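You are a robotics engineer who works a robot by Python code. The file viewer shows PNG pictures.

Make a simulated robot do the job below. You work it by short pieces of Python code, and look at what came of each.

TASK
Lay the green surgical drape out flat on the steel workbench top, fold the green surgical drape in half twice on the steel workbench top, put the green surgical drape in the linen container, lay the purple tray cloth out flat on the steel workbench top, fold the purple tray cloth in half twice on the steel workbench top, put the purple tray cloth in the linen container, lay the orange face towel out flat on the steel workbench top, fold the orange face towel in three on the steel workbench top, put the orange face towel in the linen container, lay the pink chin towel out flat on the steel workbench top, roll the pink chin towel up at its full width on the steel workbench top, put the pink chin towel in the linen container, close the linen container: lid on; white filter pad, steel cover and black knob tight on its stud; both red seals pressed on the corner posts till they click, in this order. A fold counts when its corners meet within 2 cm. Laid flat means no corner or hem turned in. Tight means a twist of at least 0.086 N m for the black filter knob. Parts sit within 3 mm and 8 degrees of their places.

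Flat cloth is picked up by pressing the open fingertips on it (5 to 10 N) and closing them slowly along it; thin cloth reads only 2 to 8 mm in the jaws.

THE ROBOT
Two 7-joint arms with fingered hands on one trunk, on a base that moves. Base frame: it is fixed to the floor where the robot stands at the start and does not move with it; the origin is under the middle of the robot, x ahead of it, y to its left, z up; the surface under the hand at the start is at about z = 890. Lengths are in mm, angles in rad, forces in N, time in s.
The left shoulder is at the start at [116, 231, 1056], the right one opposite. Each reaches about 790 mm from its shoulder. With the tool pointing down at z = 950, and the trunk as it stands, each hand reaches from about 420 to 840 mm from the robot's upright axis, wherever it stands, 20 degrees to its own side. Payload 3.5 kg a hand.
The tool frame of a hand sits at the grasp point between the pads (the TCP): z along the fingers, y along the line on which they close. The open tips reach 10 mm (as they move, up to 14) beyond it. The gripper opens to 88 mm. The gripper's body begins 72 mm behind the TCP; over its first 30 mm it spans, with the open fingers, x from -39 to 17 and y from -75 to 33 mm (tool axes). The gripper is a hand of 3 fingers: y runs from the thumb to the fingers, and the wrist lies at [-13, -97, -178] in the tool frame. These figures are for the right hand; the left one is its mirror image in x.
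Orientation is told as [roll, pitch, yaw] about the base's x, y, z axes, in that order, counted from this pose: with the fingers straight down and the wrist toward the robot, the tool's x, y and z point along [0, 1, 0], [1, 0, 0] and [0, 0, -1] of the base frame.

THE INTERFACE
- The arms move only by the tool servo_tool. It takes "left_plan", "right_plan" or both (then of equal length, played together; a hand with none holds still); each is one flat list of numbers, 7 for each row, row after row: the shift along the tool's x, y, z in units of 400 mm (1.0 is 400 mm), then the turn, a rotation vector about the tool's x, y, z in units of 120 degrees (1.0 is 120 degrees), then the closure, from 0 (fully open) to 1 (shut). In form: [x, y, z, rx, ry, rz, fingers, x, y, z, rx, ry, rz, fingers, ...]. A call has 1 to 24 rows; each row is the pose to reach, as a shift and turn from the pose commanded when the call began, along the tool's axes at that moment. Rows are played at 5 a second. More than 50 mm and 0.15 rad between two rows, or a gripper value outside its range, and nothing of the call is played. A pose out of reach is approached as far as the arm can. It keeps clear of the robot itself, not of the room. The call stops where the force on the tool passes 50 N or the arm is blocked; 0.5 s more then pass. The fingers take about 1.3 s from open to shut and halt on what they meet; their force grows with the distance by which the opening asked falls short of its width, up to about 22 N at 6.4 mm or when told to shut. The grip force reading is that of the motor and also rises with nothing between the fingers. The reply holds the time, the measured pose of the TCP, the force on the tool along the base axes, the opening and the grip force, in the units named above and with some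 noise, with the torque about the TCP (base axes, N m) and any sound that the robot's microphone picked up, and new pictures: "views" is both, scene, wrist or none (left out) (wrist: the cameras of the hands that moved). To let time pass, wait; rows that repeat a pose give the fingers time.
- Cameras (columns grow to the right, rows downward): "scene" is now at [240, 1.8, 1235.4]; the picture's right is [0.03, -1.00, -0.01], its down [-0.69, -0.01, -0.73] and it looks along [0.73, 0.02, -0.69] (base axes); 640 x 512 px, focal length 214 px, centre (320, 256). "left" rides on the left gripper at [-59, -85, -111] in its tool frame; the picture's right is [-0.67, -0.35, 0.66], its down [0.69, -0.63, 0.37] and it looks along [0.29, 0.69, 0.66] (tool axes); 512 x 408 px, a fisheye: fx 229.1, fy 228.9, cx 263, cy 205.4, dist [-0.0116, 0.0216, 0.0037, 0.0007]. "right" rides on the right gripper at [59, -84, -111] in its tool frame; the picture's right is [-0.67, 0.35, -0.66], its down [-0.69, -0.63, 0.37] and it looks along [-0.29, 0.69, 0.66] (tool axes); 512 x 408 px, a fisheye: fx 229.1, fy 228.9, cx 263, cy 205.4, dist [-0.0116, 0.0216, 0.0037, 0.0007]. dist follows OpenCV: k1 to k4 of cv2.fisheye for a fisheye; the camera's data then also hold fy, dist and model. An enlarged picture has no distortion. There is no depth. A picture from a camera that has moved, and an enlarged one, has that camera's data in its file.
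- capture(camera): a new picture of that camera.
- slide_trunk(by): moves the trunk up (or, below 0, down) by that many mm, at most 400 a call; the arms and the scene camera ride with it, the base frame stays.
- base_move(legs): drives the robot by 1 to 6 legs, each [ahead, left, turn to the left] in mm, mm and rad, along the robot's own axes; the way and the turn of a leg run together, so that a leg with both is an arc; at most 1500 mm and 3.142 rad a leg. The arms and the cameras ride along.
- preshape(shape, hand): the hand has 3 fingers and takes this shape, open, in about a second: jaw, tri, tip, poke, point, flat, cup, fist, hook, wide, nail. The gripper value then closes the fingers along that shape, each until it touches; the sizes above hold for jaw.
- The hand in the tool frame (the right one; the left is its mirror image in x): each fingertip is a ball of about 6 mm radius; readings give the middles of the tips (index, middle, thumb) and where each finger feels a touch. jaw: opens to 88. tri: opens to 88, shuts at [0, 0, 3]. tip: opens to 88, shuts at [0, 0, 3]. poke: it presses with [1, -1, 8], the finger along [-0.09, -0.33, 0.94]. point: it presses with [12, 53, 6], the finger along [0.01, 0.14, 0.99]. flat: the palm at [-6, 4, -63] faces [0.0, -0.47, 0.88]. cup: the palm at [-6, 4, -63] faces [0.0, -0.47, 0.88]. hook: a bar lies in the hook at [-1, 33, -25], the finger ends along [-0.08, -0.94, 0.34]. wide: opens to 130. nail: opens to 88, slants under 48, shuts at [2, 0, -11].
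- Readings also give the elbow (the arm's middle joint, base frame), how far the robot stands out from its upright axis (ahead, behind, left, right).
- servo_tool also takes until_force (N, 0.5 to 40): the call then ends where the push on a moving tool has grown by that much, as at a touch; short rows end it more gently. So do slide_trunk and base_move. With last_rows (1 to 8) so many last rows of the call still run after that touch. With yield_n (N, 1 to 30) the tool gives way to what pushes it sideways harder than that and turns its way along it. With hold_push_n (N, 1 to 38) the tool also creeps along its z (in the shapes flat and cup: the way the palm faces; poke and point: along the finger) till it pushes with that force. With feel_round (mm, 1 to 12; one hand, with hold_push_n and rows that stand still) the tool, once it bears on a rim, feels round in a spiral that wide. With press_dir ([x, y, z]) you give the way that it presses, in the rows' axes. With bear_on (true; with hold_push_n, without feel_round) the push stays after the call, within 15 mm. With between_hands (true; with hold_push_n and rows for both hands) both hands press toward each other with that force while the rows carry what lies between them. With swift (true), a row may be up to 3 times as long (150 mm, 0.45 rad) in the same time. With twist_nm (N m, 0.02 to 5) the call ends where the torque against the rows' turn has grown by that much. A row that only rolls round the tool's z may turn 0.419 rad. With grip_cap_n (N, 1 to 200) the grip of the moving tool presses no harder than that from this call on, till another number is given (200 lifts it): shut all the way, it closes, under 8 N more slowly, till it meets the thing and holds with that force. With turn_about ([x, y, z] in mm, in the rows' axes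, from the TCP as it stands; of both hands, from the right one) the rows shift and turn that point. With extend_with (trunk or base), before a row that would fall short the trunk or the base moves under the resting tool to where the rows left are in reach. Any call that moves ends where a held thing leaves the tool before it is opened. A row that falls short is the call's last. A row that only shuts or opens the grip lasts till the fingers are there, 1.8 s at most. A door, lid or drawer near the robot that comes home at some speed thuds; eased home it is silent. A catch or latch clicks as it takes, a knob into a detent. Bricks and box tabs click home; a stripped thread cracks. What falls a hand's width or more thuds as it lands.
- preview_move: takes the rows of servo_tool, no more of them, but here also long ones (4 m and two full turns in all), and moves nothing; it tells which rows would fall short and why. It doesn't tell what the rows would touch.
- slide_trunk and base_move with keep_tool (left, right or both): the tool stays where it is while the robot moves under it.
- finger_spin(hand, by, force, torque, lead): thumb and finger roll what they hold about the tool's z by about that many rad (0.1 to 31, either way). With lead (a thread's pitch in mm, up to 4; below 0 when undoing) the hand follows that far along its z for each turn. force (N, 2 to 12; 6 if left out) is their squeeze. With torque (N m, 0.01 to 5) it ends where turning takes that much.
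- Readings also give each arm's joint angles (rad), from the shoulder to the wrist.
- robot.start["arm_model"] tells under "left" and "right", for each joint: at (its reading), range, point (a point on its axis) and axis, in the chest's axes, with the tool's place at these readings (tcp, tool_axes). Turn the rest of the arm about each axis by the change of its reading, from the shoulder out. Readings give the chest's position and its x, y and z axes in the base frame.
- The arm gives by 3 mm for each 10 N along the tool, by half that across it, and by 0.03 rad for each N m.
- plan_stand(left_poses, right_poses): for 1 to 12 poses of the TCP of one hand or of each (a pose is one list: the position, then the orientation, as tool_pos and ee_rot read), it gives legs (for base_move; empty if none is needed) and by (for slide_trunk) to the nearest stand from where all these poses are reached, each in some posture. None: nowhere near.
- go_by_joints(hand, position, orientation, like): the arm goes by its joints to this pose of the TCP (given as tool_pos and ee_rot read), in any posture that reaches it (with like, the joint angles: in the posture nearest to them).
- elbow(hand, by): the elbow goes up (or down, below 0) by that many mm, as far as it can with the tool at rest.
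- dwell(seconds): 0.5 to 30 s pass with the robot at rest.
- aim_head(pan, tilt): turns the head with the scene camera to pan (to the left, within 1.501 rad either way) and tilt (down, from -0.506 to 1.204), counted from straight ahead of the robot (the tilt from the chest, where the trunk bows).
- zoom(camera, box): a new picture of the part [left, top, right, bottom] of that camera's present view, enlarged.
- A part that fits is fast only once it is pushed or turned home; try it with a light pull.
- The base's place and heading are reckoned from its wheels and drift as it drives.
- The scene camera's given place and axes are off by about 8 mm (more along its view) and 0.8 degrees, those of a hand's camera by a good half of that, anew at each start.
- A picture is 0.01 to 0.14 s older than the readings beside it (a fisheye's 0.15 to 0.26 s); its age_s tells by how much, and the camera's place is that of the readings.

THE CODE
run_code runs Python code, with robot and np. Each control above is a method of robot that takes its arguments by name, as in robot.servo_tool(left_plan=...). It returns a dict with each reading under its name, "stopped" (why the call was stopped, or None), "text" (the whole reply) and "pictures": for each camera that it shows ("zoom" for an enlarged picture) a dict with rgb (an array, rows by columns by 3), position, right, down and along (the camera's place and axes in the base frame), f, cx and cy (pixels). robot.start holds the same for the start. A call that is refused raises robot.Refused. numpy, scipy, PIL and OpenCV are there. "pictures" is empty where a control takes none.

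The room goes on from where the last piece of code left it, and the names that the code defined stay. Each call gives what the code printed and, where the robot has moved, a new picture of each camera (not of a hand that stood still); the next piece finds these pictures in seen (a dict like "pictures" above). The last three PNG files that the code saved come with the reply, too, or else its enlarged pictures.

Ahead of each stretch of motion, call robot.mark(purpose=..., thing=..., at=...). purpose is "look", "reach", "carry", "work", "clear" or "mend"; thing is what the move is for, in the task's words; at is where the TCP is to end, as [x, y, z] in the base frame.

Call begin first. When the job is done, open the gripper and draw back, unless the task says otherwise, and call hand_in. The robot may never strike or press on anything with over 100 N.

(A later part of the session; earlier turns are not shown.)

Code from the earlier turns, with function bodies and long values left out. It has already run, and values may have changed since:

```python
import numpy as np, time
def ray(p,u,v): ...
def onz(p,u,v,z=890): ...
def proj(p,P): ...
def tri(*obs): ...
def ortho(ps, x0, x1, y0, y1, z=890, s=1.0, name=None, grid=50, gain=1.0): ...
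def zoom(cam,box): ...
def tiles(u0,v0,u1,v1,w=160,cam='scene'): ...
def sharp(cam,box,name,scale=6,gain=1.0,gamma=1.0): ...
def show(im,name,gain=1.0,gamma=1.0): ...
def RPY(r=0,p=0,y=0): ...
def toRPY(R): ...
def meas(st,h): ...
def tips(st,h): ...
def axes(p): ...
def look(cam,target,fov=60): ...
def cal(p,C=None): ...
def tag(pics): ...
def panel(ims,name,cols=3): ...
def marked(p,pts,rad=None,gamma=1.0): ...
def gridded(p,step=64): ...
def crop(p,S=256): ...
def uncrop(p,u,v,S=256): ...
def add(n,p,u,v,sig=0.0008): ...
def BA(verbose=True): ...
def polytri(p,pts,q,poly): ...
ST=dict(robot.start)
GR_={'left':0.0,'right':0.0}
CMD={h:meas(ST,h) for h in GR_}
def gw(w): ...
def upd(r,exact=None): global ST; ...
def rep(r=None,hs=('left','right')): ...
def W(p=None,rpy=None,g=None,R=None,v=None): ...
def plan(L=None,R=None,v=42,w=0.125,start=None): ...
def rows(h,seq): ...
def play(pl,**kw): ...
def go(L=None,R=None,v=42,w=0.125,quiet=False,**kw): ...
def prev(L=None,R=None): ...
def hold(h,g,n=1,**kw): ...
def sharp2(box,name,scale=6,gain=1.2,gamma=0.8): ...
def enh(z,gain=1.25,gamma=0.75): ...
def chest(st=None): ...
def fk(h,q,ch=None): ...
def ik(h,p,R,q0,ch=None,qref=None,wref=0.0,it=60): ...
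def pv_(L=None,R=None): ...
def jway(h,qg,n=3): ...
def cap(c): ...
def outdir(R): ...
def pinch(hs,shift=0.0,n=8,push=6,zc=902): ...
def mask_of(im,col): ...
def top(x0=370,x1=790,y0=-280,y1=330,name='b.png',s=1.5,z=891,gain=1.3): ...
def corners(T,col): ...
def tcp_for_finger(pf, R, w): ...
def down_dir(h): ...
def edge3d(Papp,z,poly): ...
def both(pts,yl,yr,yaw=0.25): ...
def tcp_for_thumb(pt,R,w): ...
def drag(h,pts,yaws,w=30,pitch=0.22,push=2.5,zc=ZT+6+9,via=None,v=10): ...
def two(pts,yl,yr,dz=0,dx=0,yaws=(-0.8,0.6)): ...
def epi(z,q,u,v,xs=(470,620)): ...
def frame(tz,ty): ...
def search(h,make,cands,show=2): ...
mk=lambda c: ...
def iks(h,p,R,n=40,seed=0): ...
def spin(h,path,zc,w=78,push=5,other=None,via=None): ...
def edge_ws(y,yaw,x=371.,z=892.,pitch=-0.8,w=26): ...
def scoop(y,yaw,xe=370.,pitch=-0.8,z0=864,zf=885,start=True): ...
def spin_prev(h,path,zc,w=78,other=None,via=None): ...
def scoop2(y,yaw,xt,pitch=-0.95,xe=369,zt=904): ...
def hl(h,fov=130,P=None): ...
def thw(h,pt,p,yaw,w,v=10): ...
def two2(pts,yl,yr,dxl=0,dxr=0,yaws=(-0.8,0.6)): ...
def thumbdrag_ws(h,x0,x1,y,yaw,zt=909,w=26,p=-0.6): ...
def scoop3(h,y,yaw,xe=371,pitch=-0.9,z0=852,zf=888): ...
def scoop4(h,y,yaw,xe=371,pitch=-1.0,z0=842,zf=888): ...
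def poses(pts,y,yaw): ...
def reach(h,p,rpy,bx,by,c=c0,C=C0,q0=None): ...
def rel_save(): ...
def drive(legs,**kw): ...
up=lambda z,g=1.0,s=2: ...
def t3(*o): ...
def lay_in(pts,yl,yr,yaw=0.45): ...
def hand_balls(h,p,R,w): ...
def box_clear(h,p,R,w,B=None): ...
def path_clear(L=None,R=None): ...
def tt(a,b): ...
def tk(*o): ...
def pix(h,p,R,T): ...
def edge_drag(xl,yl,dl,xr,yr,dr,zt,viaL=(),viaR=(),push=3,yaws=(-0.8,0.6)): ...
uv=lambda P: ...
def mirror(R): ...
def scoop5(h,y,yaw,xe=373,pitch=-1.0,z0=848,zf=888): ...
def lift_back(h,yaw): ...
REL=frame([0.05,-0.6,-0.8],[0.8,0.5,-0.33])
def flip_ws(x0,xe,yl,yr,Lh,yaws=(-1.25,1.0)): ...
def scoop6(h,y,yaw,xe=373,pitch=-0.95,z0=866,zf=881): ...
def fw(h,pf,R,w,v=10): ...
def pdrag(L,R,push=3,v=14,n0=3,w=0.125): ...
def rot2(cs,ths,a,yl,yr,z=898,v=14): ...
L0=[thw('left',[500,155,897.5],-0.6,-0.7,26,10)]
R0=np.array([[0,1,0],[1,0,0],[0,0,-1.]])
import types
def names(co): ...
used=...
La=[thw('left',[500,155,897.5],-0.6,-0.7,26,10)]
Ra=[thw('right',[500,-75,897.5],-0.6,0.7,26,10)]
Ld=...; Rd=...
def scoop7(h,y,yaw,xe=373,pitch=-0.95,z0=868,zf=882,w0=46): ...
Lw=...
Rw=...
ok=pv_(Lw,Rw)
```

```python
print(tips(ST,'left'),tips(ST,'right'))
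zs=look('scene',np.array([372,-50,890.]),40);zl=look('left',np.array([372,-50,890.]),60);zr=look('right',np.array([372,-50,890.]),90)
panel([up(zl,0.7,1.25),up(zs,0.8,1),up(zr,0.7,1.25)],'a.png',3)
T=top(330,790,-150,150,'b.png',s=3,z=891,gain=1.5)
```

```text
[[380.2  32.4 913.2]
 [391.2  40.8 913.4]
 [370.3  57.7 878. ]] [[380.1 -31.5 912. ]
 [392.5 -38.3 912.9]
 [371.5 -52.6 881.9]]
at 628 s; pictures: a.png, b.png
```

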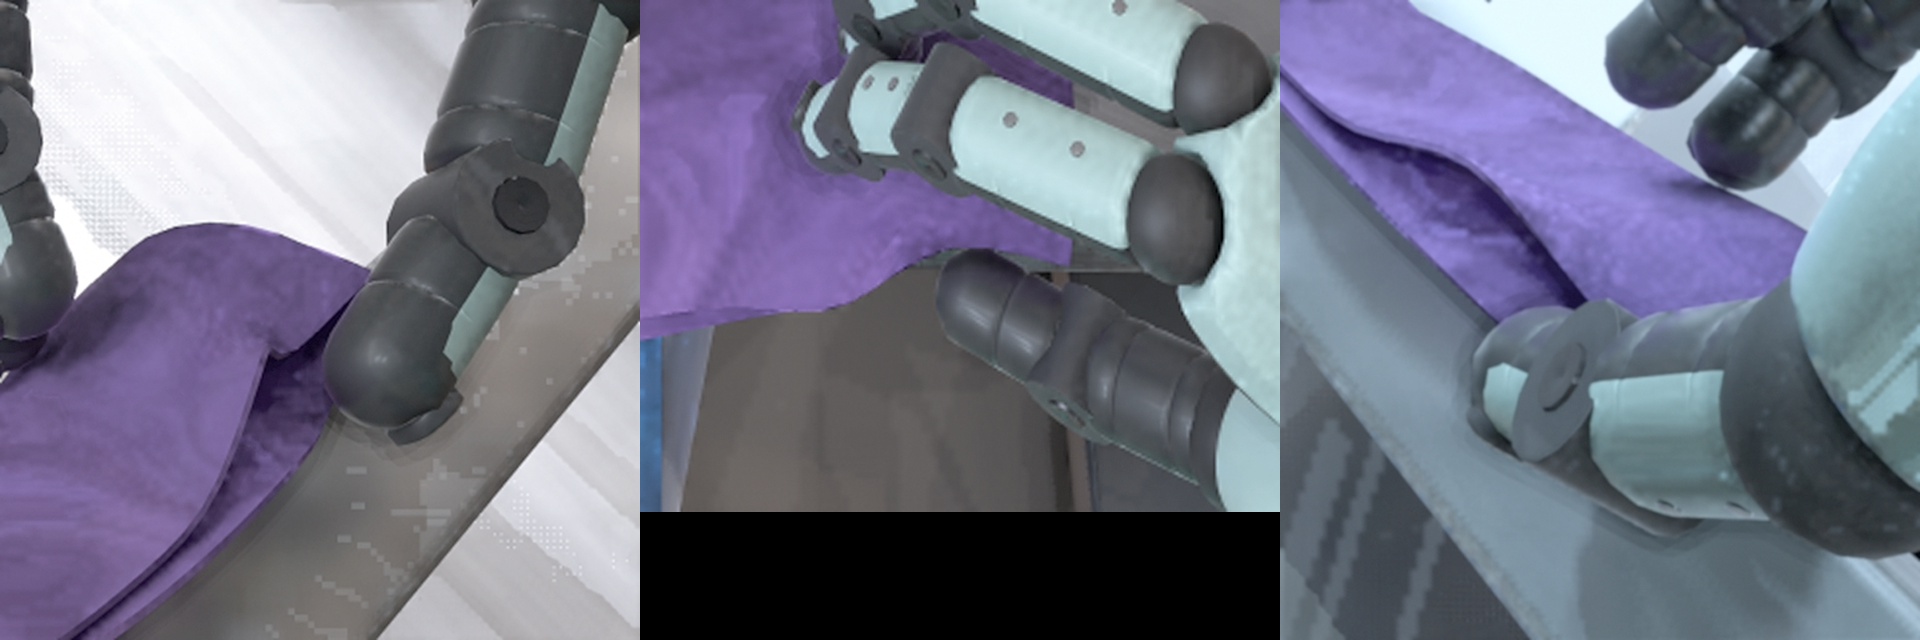

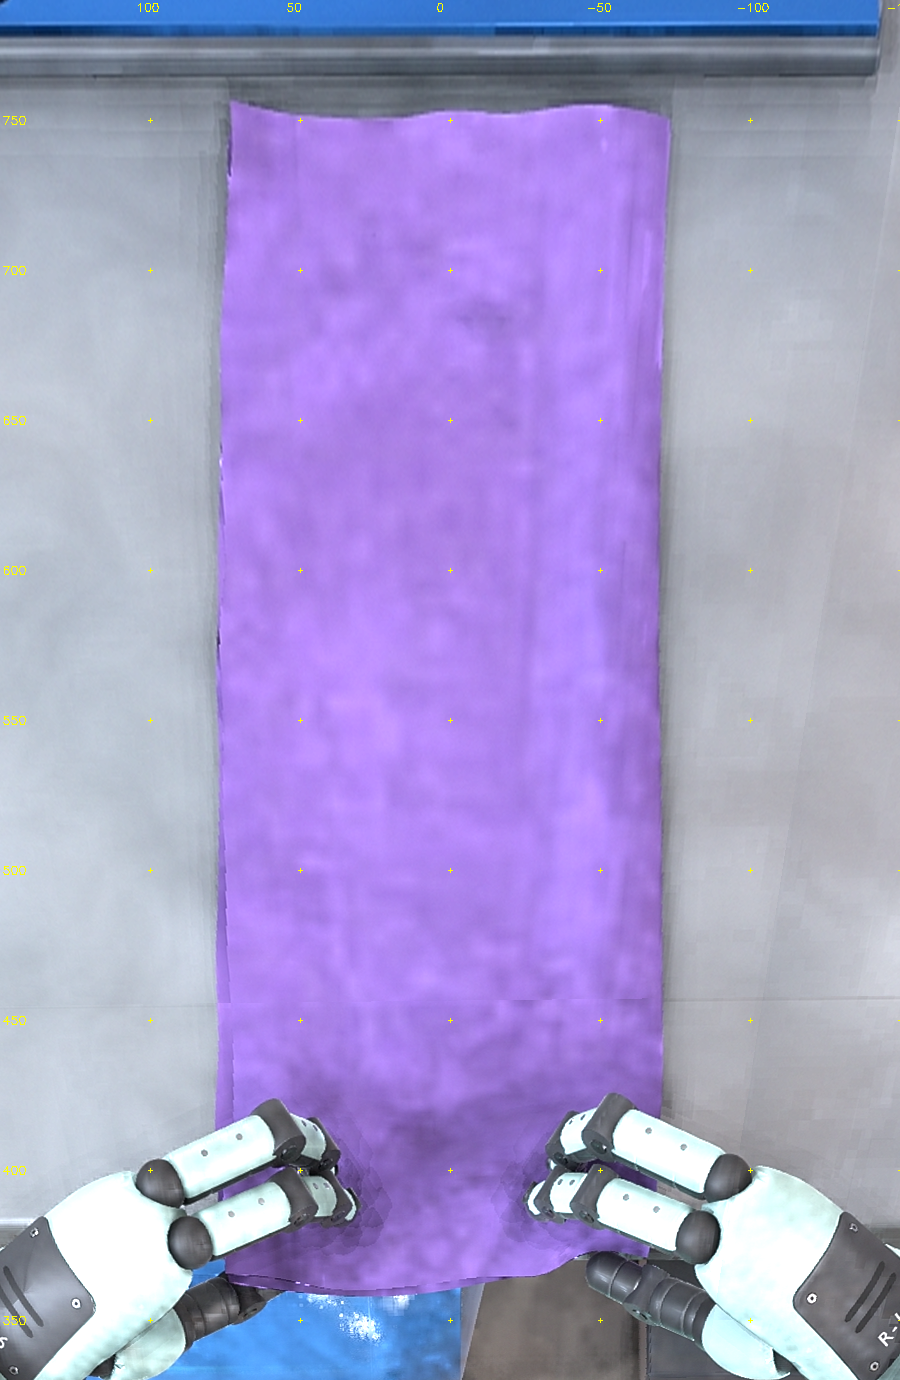

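```python
f=lambda x,y,z,w,v=12:thw('right',[x,y,z],-0.95,1.0,w,v)
Rw=[f(346,-62,872,42,16),f(344,-63,853,58,16),f(372,-53,852,60),f(371,-53,880,30),f(372,-53,897,26)]
Lw=[W(),W(),W(),W(),thw('left',[372,57,897],-0.95,-1.0,26)]
ok=pv_(Lw,Rw);print(ok)
robot.mark(purpose='mend',thing='purple tray cloth',at=Rw[-1]['p'].round().tolist())
if ok[0]:
    r=go(Lw,Rw)
    print(tips(ST,'left'),tips(ST,'right'))
    zl=hl('left',150);zr=hl('right',150);zs=look('scene',np.array([380,0,890.]),80)
    panel([up(zl,0.7,1.25),up(zs,0.8,1),up(zr,0.7,1.25)],'a.png',3)
```

```text
(True, 10, 'every row is in reach')
left joints allow a turn about the tool's z of: [3.491, -1.92] | right joints allow a turn about the tool's z of: [1.047, -2.793] | stops so far: 1
left [375.8, 48.6, 912.2] [0.0, -0.951, -0.999] F [-0.7, -0.9, 0.1] w 26.3 gf 0.0 elb [40.0, 379.0, 983.0] q [0.01, 0.52, -0.56, 1.83, -1.04, 0.46, 1.22] 
right [376.5, -42.7, 914.2] [0.0, -0.952, 1.0] F [0.1, 0.2, -0.2] w 24.8 gf 0.1 elb [106.0, -426.0, 1028.0] q [0.24, 0.77, -0.93, 1.85, 0.31, 0.31, 0.15] 
[[379.3  34.6 925.2]
 [391.2  42.3 926.3]
 [370.   55.8 896.5]] [[378.2 -28.8 926.8]
 [391.1 -36.4 928. ]
 [371.2 -49.7 898. ]]
at 631 s; pictures: scene, right, left, a.png
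```

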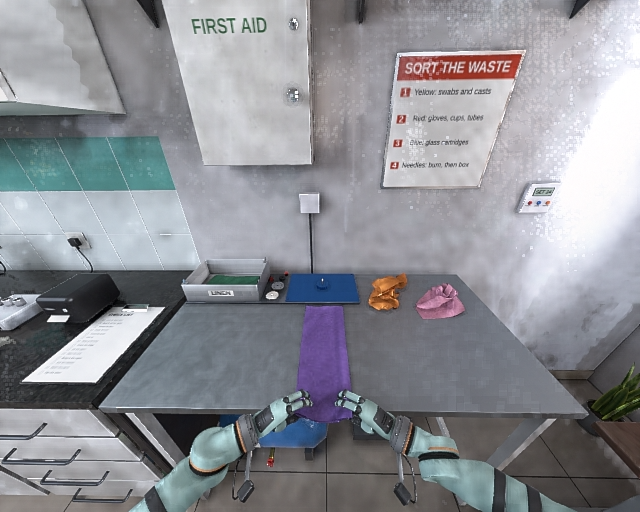

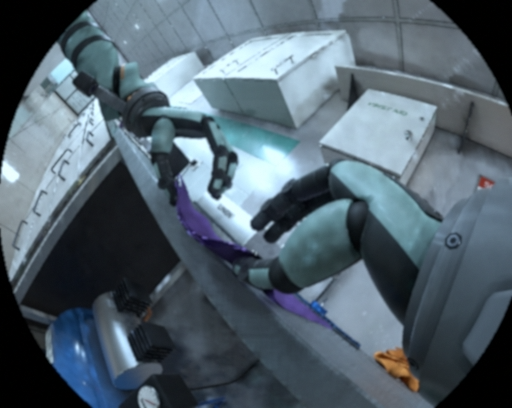

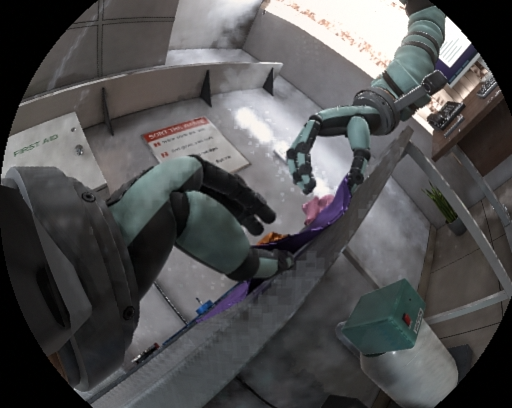

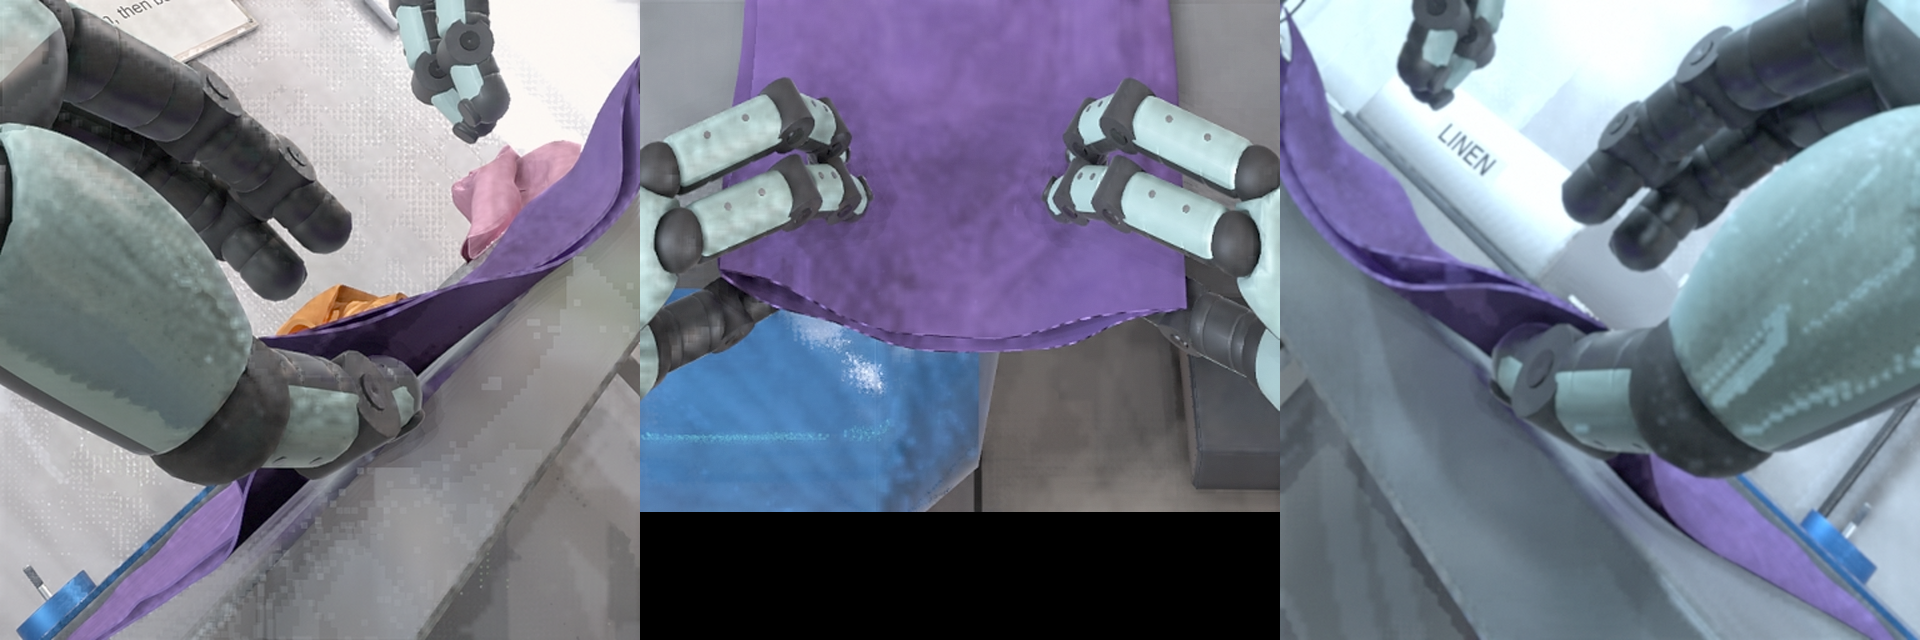

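```python
Lw=[thw('left',[375,57,899],-0.95,-1.0,16,6),W(tcp_for_thumb([376,57,899],RPY(0,-0.95,-1.0),2),g=1.0,v=6)]
Rw=[thw('right',[375,-52,899],-0.95,1.0,16,6),W(tcp_for_thumb([376,-52,899],RPY(0,-0.95,1.0),2),g=1.0,v=6)]
robot.mark(purpose='reach',thing='purple tray cloth',at=Rw[-1]['p'].round().tolist())
pl=plan(Lw,Rw)
for h in pl: pl[h]+= [pl[h][-1]]*2
r=play(pl);rep(r)
zl=hl('left',130);zr=hl('right',130);zs=look('scene',np.array([380,0,890.]),80)
panel([up(zl,0.7,1.25),up(zs,0.8,1),up(zr,0.7,1.25)],'a.png',3)
```

```text
left joints allow a turn about the tool's z of: [3.491, -2.094] | right joints allow a turn about the tool's z of: [1.047, -2.793] | stops so far: 1
left [375.9, 54.9, 905.1] [0.0, -0.951, -0.999] F [0.3, 0.1, 0.0] w 0.0 gf 0.1 elb [35.0, 376.0, 980.0] q [-0.0, 0.51, -0.54, 1.8, -1.03, 0.51, 1.17] 
right [377.1, -48.3, 905.9] [0.002, -0.952, 1.0] F [0.7, -1.4, 0.2] w 0.0 gf 0.1 elb [103.0, -432.0, 1031.0] q [0.25, 0.78, -0.94, 1.82, 0.29, 0.35, 0.14]
at 633 s; pictures: scene, right, left, a.png
```

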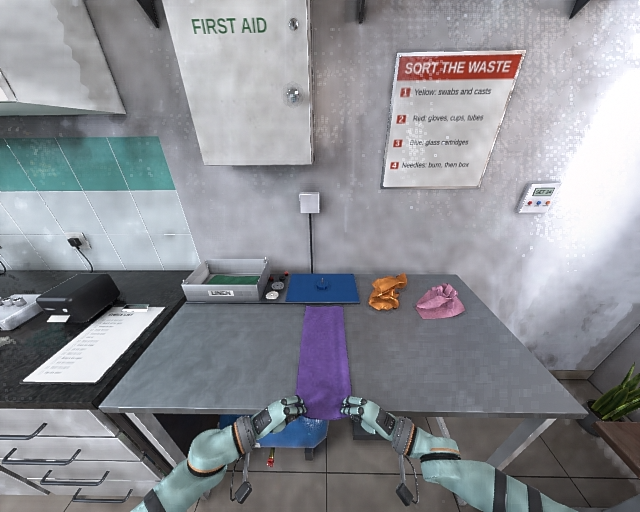

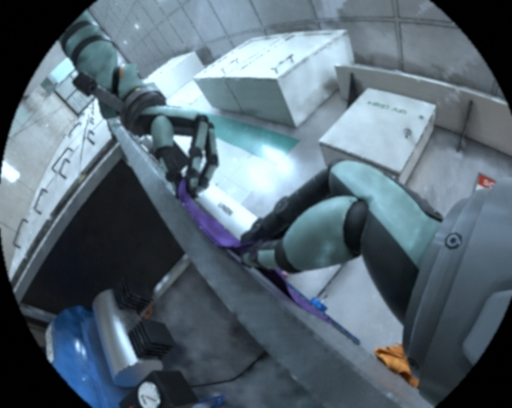

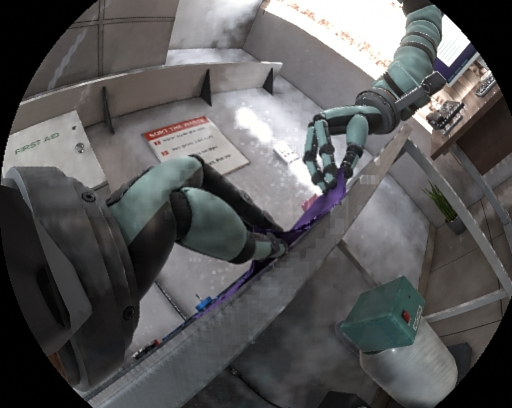

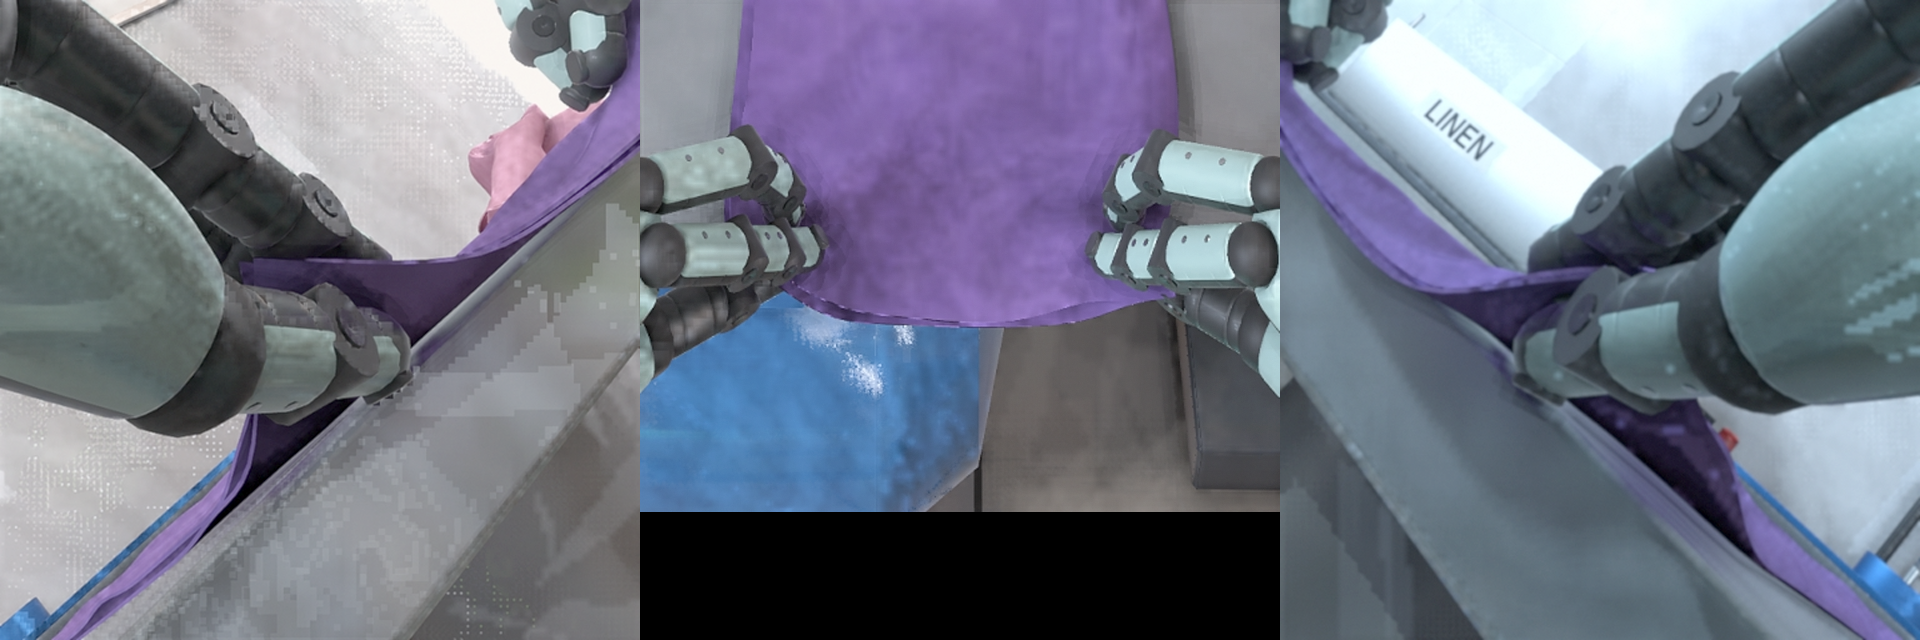

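```python
print(GR_, {k:v for k,v in r.items() if 'touch' in k or 'finger' in k})
r=hold(['left','right'],1.0,2)
print(r['text'])
```

```text
{'left': 1.0, 'right': 1.0} {'left_fingertips': [[-5.4, 4.4, 4.2], [9.4, 3.0, 4.1], [-0.4, -8.6, 3.3]], 'right_fingertips': [[5.8, 4.1, 3.3], [-8.5, 4.1, 3.4], [0.5, -8.2, 2.9]]}
left joints allow a turn about the tool's z of: [3.491, -2.094] | right joints allow a turn about the tool's z of: [1.047, -2.793] | stops so far: 1
left [375.9, 54.7, 905.2] [0.0, -0.951, -0.999] F [0.6, -1.2, 1.1] w 0.0 gf 12.8 elb [35.0, 376.0, 980.0] q [-0.0, 0.51, -0.54, 1.8, -1.03, 0.51, 1.17] 
right [377.1, -48.2, 905.9] [0.002, -0.952, 0.998] F [-0.6, 0.0, -0.1] w 0.0 gf 13.4 elb [103.0, -432.0, 1031.0] q [0.25, 0.78, -0.94, 1.82, 0.29, 0.35, 0.14] 
clock: 633.6
left_tool_pos: [375.9, 54.7, 905.2]
left_ee_rot: [0.0, -0.951, -0.999]
left_force: [0.6, -1.2, 1.1]
left_mean force: [0.18, -0.21, 0.09]
left_torque: [-0.02, 0.02, 0.02]
left_grip_width: 0.0
left_grasp_force: 12.8
left_shape: jaw
left_fingertips: [[-4.4, 3.2, 4.4], [10.1, 1.4, 3.1], [1.1, -8.2, 2.5]]
left_joint angles: [-0.003, 0.513, -0.538, 1.799, -1.031, 0.506, 1.171]
left_elbow: [35.1, 375.8, 980.0]
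right_tool_pos: [377.1, -48.2, 905.9]
right_ee_rot: [0.002, -0.952, 0.998]
right_force: [-0.6, 0.0, -0.1]
right_mean force: [-0.23, 0.38, 0.3]
right_torque: [0.01, 0.02, 0.0]
right_grip_width: 0.0
right_grasp_force: 13.4
right_shape: jaw
right_fingertips: [[5.2, 2.2, 3.2], [-8.3, 2.4, 3.6], [-2.4, -6.7, 4.1]]
right_joint angles: [0.246, 0.777, -0.939, 1.819, 0.293, 0.347, 0.145]
right_elbow: [102.9, -432.1, 1030.6]
left joints allow a turn about the tool's z of: [3.491, -2.094]
right joints allow a turn about the tool's z of: [1.047, -2.793]
trunk travel left (down, up): [-328.0, 127.0]
robot x, y, heading: [-0.6, -1.8, 0.006]
stands out: [398.0, 230.0, 450.0, 507.0]
chest position: [-14.0, 0.1, 1252.2]
chest axes: [[0.999, 0.002, -0.0454], [-0.002, 1.0, 0.0002], [0.0454, -0.0001, 0.999]]
head pan, tilt: [0.024, 0.473]
stops so far: 1
at 634 s; pictures: scene
```

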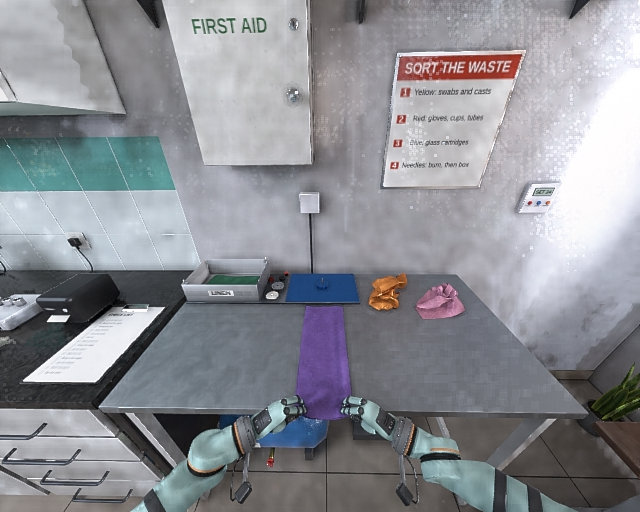

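```python
def flip2(xf,yl,yr,half=194,tab=14):
    xs=xf-half;Lh=half-tab
    pts=[(xs+0.03*Lh,889+0.96*Lh),(xs+0.33*Lh,889+0.83*Lh),(xs+0.61*Lh,889+0.57*Lh),(xs+0.83*Lh,889+0.32*Lh),(xs+Lh-6,921),(xs+Lh,912)]
    oL=[RPY(-0.1,-0.15,-0.75),RPY(-0.25,0.05,-0.45),RPY(-0.42,0.22,0.0),RPY(-0.55,0.3,0.4),REL,REL]
    return [W([x,yl,z],R=o) for (x,z),o in zip(pts,oL)],[W([x,yr,z],R=mirror(o)) for (x,z),o in zip(pts,oL)]
yl,yr=57,-50
Lw=[W([362,yl,950],[0,-0.8,-1.0],v=24),W([345,yl,1060],[0,-0.42,-0.9],v=30)]
Rw=[W([362,yr,950],[0,-0.8,1.0],v=24),W([345,yr,1060],[0,-0.42,0.9],v=30)]
Lf,Rf=flip2(620,yl,yr)
print(toRPY(mirror(REL)),pv_(Lw+Lf,Rw+Rf))
for a in Lf: print(a['p']+a['R']@np.array([-59,-85,-111]))
```

```text
[ 0.6  0.3 -0.6] (True, 22, 'every row is in reach')
[ 324.7   91.3 1164.1]
[ 401.5   64.5 1164.6]
[ 480.2   48.4 1132.5]
[ 531.8   46.9 1091.6]
[ 561.7   44.  1067.3]
[ 567.7   44.  1058.3]
at 634 s; pictures: scene
```

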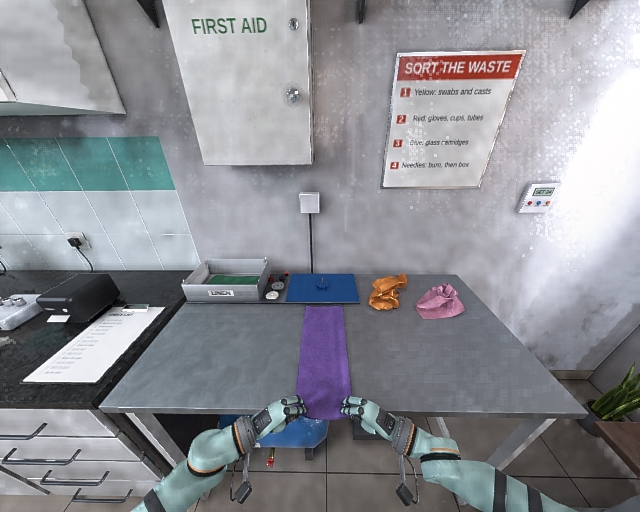

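```python
robot.mark(purpose='work',thing='purple tray cloth',at=[345,57,1060])
r=go(Lw,Rw)
T=top(380,760,-150,150,'a.png',s=3,z=892,gain=1.5)
zl=hl('left',200);zr=hl('right',200)
panel([up(zl,0.7,1.5),up(zr,0.7,1.5)],'b.png',2)
```

```text
left joints allow a turn about the tool's z of: [4.712, 0.0] | right joints allow a turn about the tool's z of: [0.0, -4.887] | stops so far: 1
left [341.3, 56.4, 1058.5] [-0.001, -0.424, -0.907] F [1.1, -6.4, 0.4] w 0.0 gf 13.1 elb [139.0, 402.0, 1022.0] q [0.34, 0.64, -0.47, 2.51, 1.09, -1.4, 0.63] 
right [344.2, -47.5, 1060.0] [0.001, -0.424, 0.894] F [-0.4, 6.3, -1.2] w 0.0 gf 13.6 elb [184.0, -444.0, 1088.0] q [0.55, 0.88, -0.7, 2.52, 0.92, -1.19, 0.89]
at 636 s; pictures: scene, right, left, a.png, b.png
```

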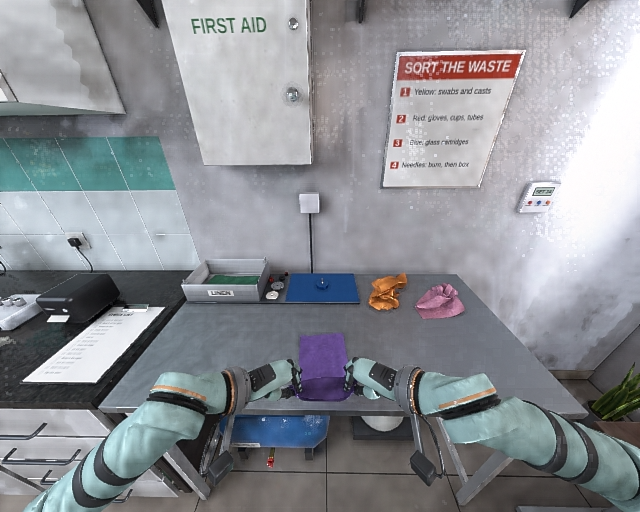

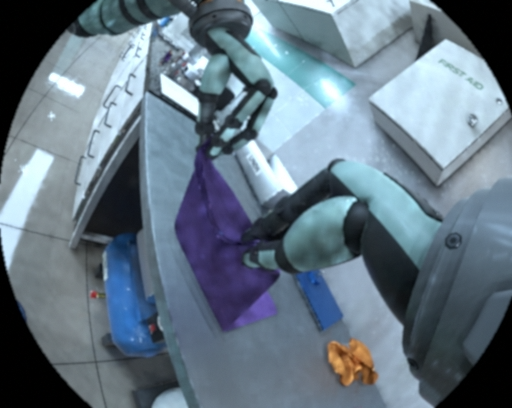

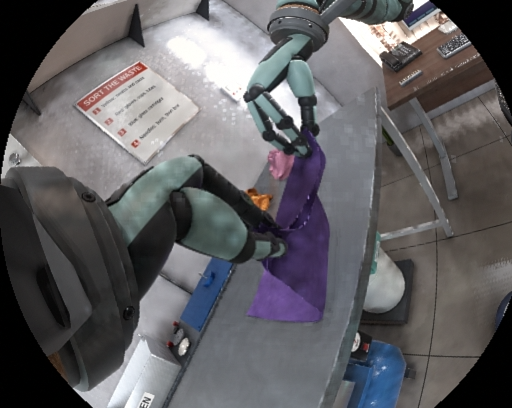

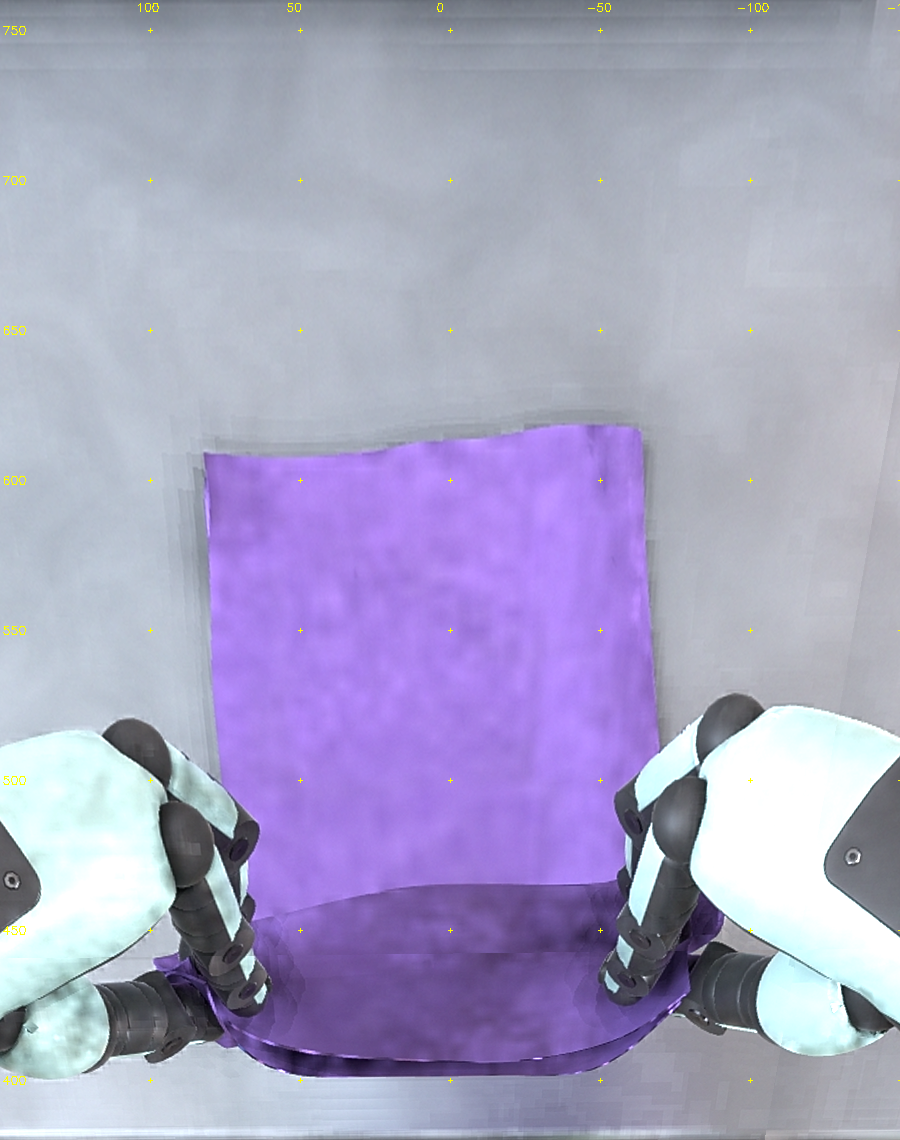

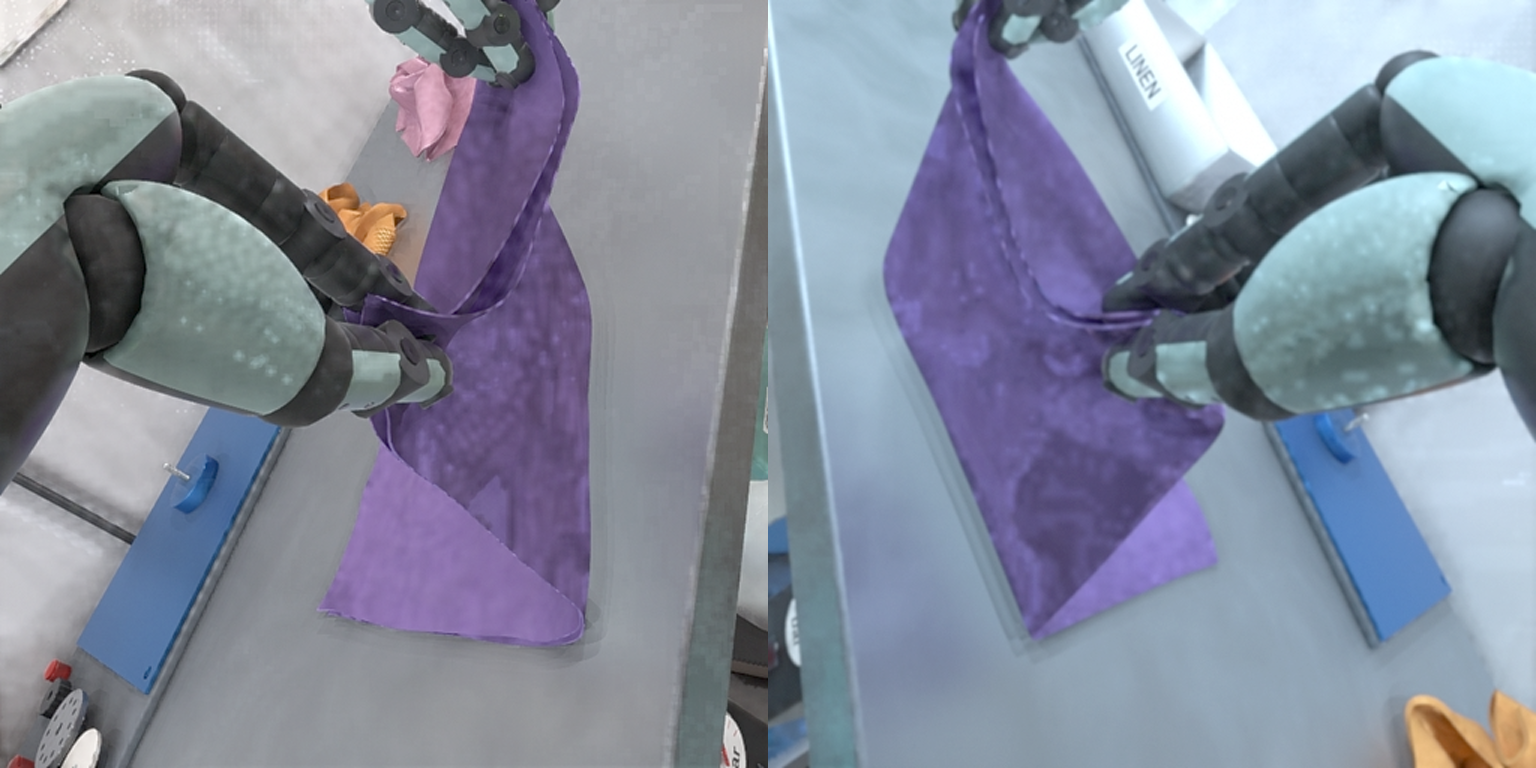

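```python
yl,yr=60,-43
Lf,_=flip2(608,yl,yr);_,Rf=flip2(616,yl,yr)
robot.mark(purpose='work',thing='purple tray cloth',at=[594,60,912])
r=go(Lf[:3],Rf[:3],v=30)
zs=look('scene',np.array([540,0,950.]),110)
zl=hl('left',220);zr=hl('right',220)
panel([up(zl,0.7,1.25),up(zs,0.8,1),up(zr,0.7,1.25)],'a.png',3)
```

```text
left joints allow a turn about the tool's z of: [2.094, -1.047] | right joints allow a turn about the tool's z of: [1.745, -1.92] | stops so far: 1
left [523.1, 60.7, 989.9] [-0.422, 0.214, 0.0] F [-0.4, 0.2, 0.1] w 0.0 gf 12.9 elb [259.0, 328.0, 1075.0] q [0.79, 0.47, -0.55, 1.65, 1.25, -1.68, 1.51] 
right [532.0, -41.8, 990.3] [0.417, 0.222, -0.003] F [-0.1, 0.1, -1.1] w 0.0 gf 12.9 elb [289.0, -347.0, 1123.0] q [0.97, 0.6, -0.83, 1.59, 1.32, -1.46, 1.6]
at 639 s; pictures: scene, right, left, a.png
```

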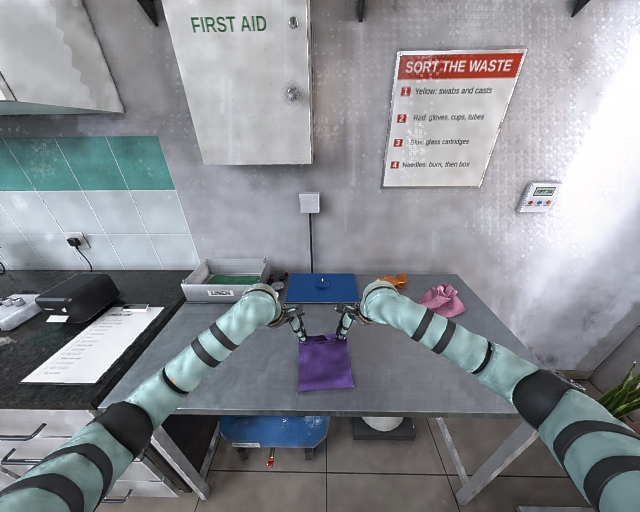

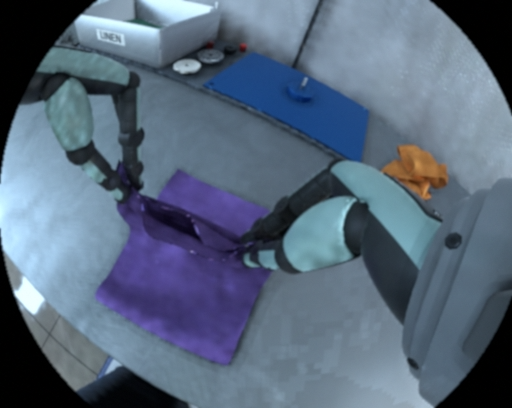

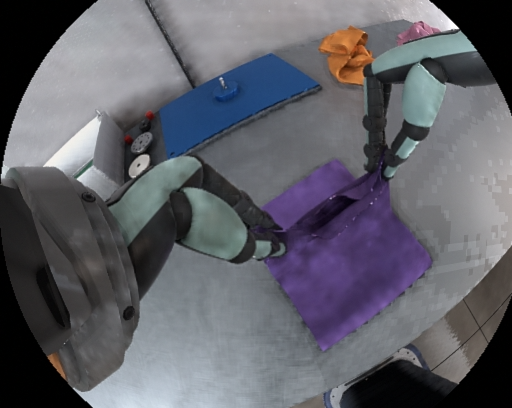

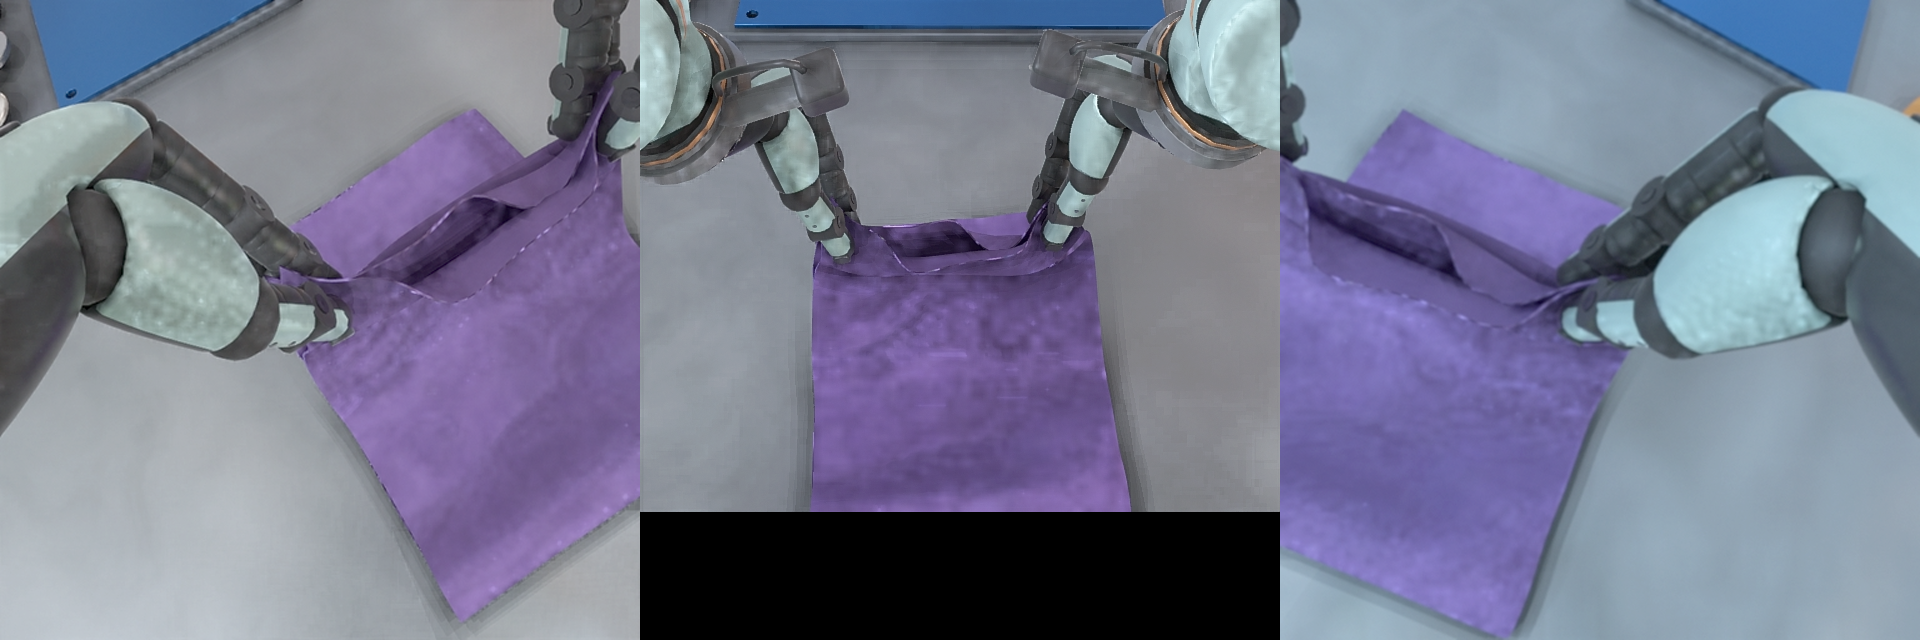

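```python
FR=onz(cal(zl),475/1.25,110/1.25,893);FL=onz(cal(zr),123/1.25,110/1.25,893);print(FL,FR)
Lf,_=flip2(608,61,-44);_,Rf=flip2(616,61,-44)
r=go(Lf[3:5],Rf[3:5],v=24)
zs=look('scene',np.array([570,0,910.]),90)
zl=hl('left',220);zr=hl('right',220)
panel([up(zl,0.7,1.25),up(zs,0.8,1),up(zr,0.7,1.25)],'a.png',3)
```

```text
[604.1  82.1 893. ] [615.6 -62.5 893. ]
left joints allow a turn about the tool's z of: [0.873, -1.222] | right joints allow a turn about the tool's z of: [1.047, -0.873] | stops so far: 1
left [585.7, 61.2, 919.1] [-0.567, 0.33, 0.562] F [-0.2, 0.0, 0.2] w 0.0 gf 12.8 elb [252.0, 284.0, 1050.0] q [0.75, 0.3, -0.52, 1.35, 0.85, -1.47, 1.92] 
right [595.0, -42.6, 919.9] [0.563, 0.338, -0.561] F [0.2, -0.3, 1.0] w 0.0 gf 13.6 elb [284.0, -298.0, 1090.0] q [0.91, 0.41, -0.8, 1.28, 0.98, -1.32, 2.06]
at 641 s; pictures: scene, right, left, a.png
```

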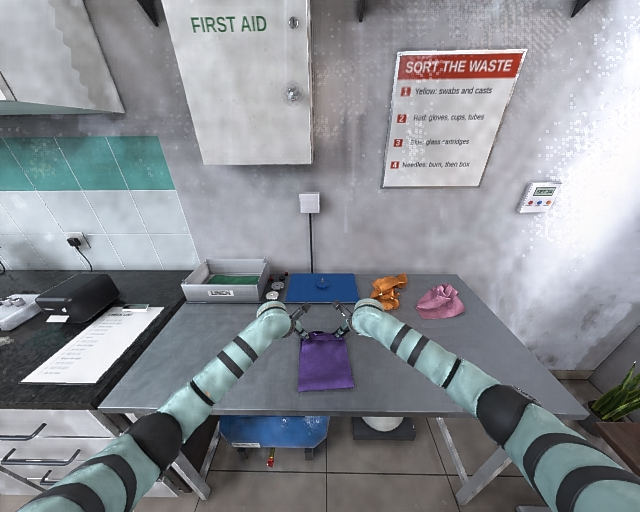

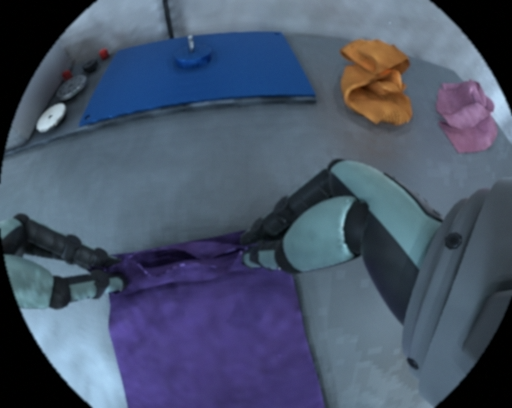

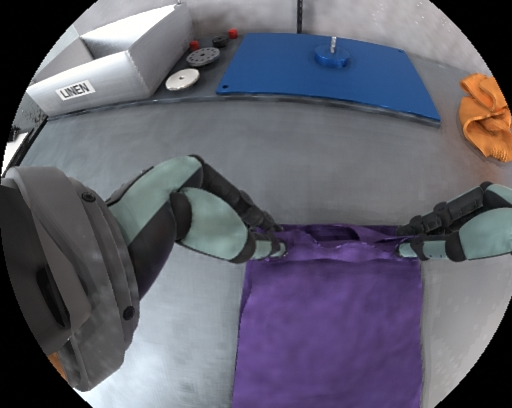

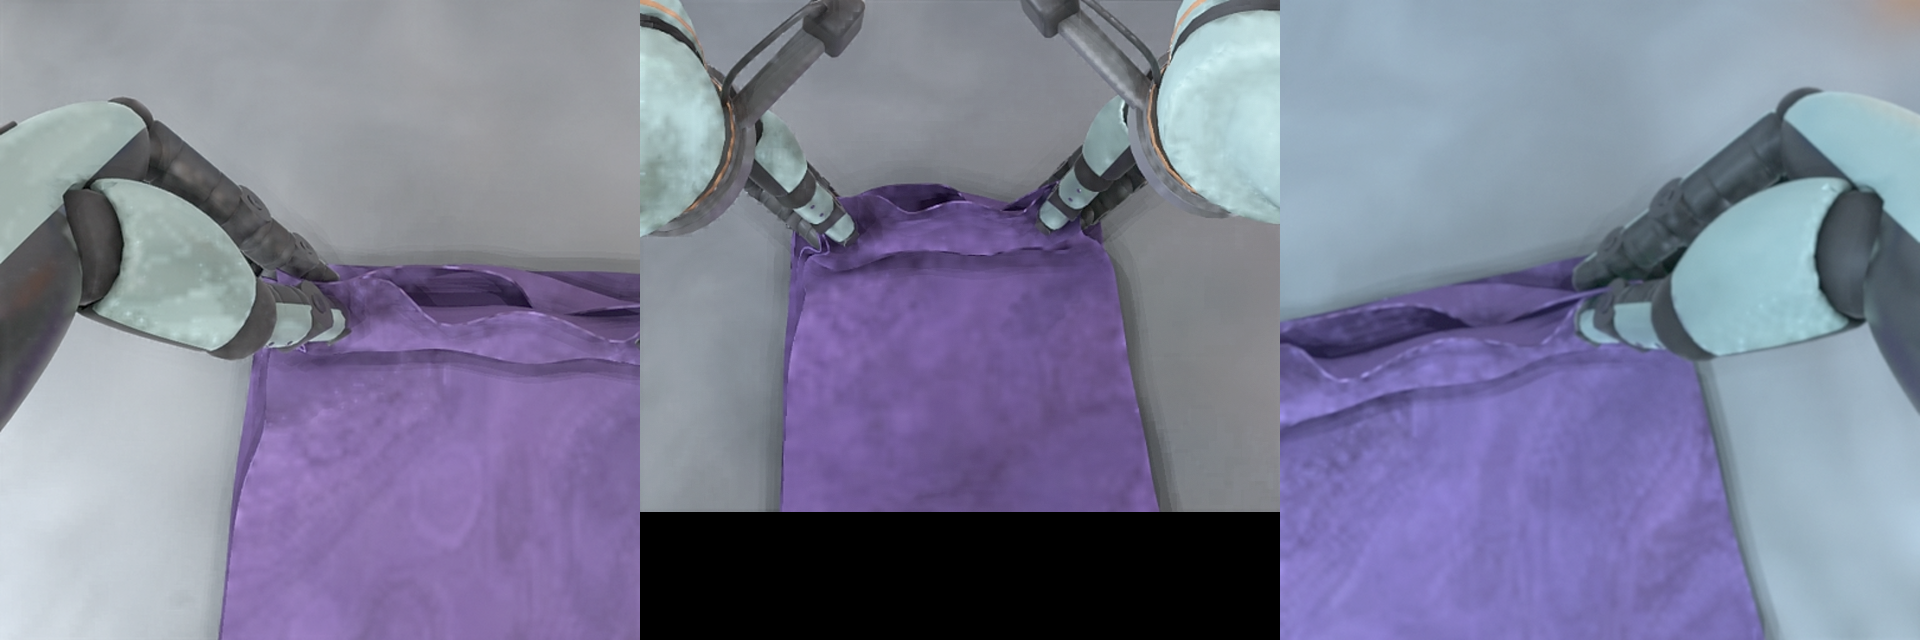

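```python
T=top(400,680,-120,130,'a.png',s=4,z=894,gain=1.5)
zl2=look('left',np.array([590,-50,905.]),90);zr2=look('right',np.array([580,70,905.]),90);zs2=look('scene',np.array([580,70,910.]),36)
panel([up(zl2,0.7,1.25),up(zs2,0.8,1),up(zr2,0.7,1.25)],'b.png',3)
```

```text
at 641 s; pictures: a.png, b.png
```

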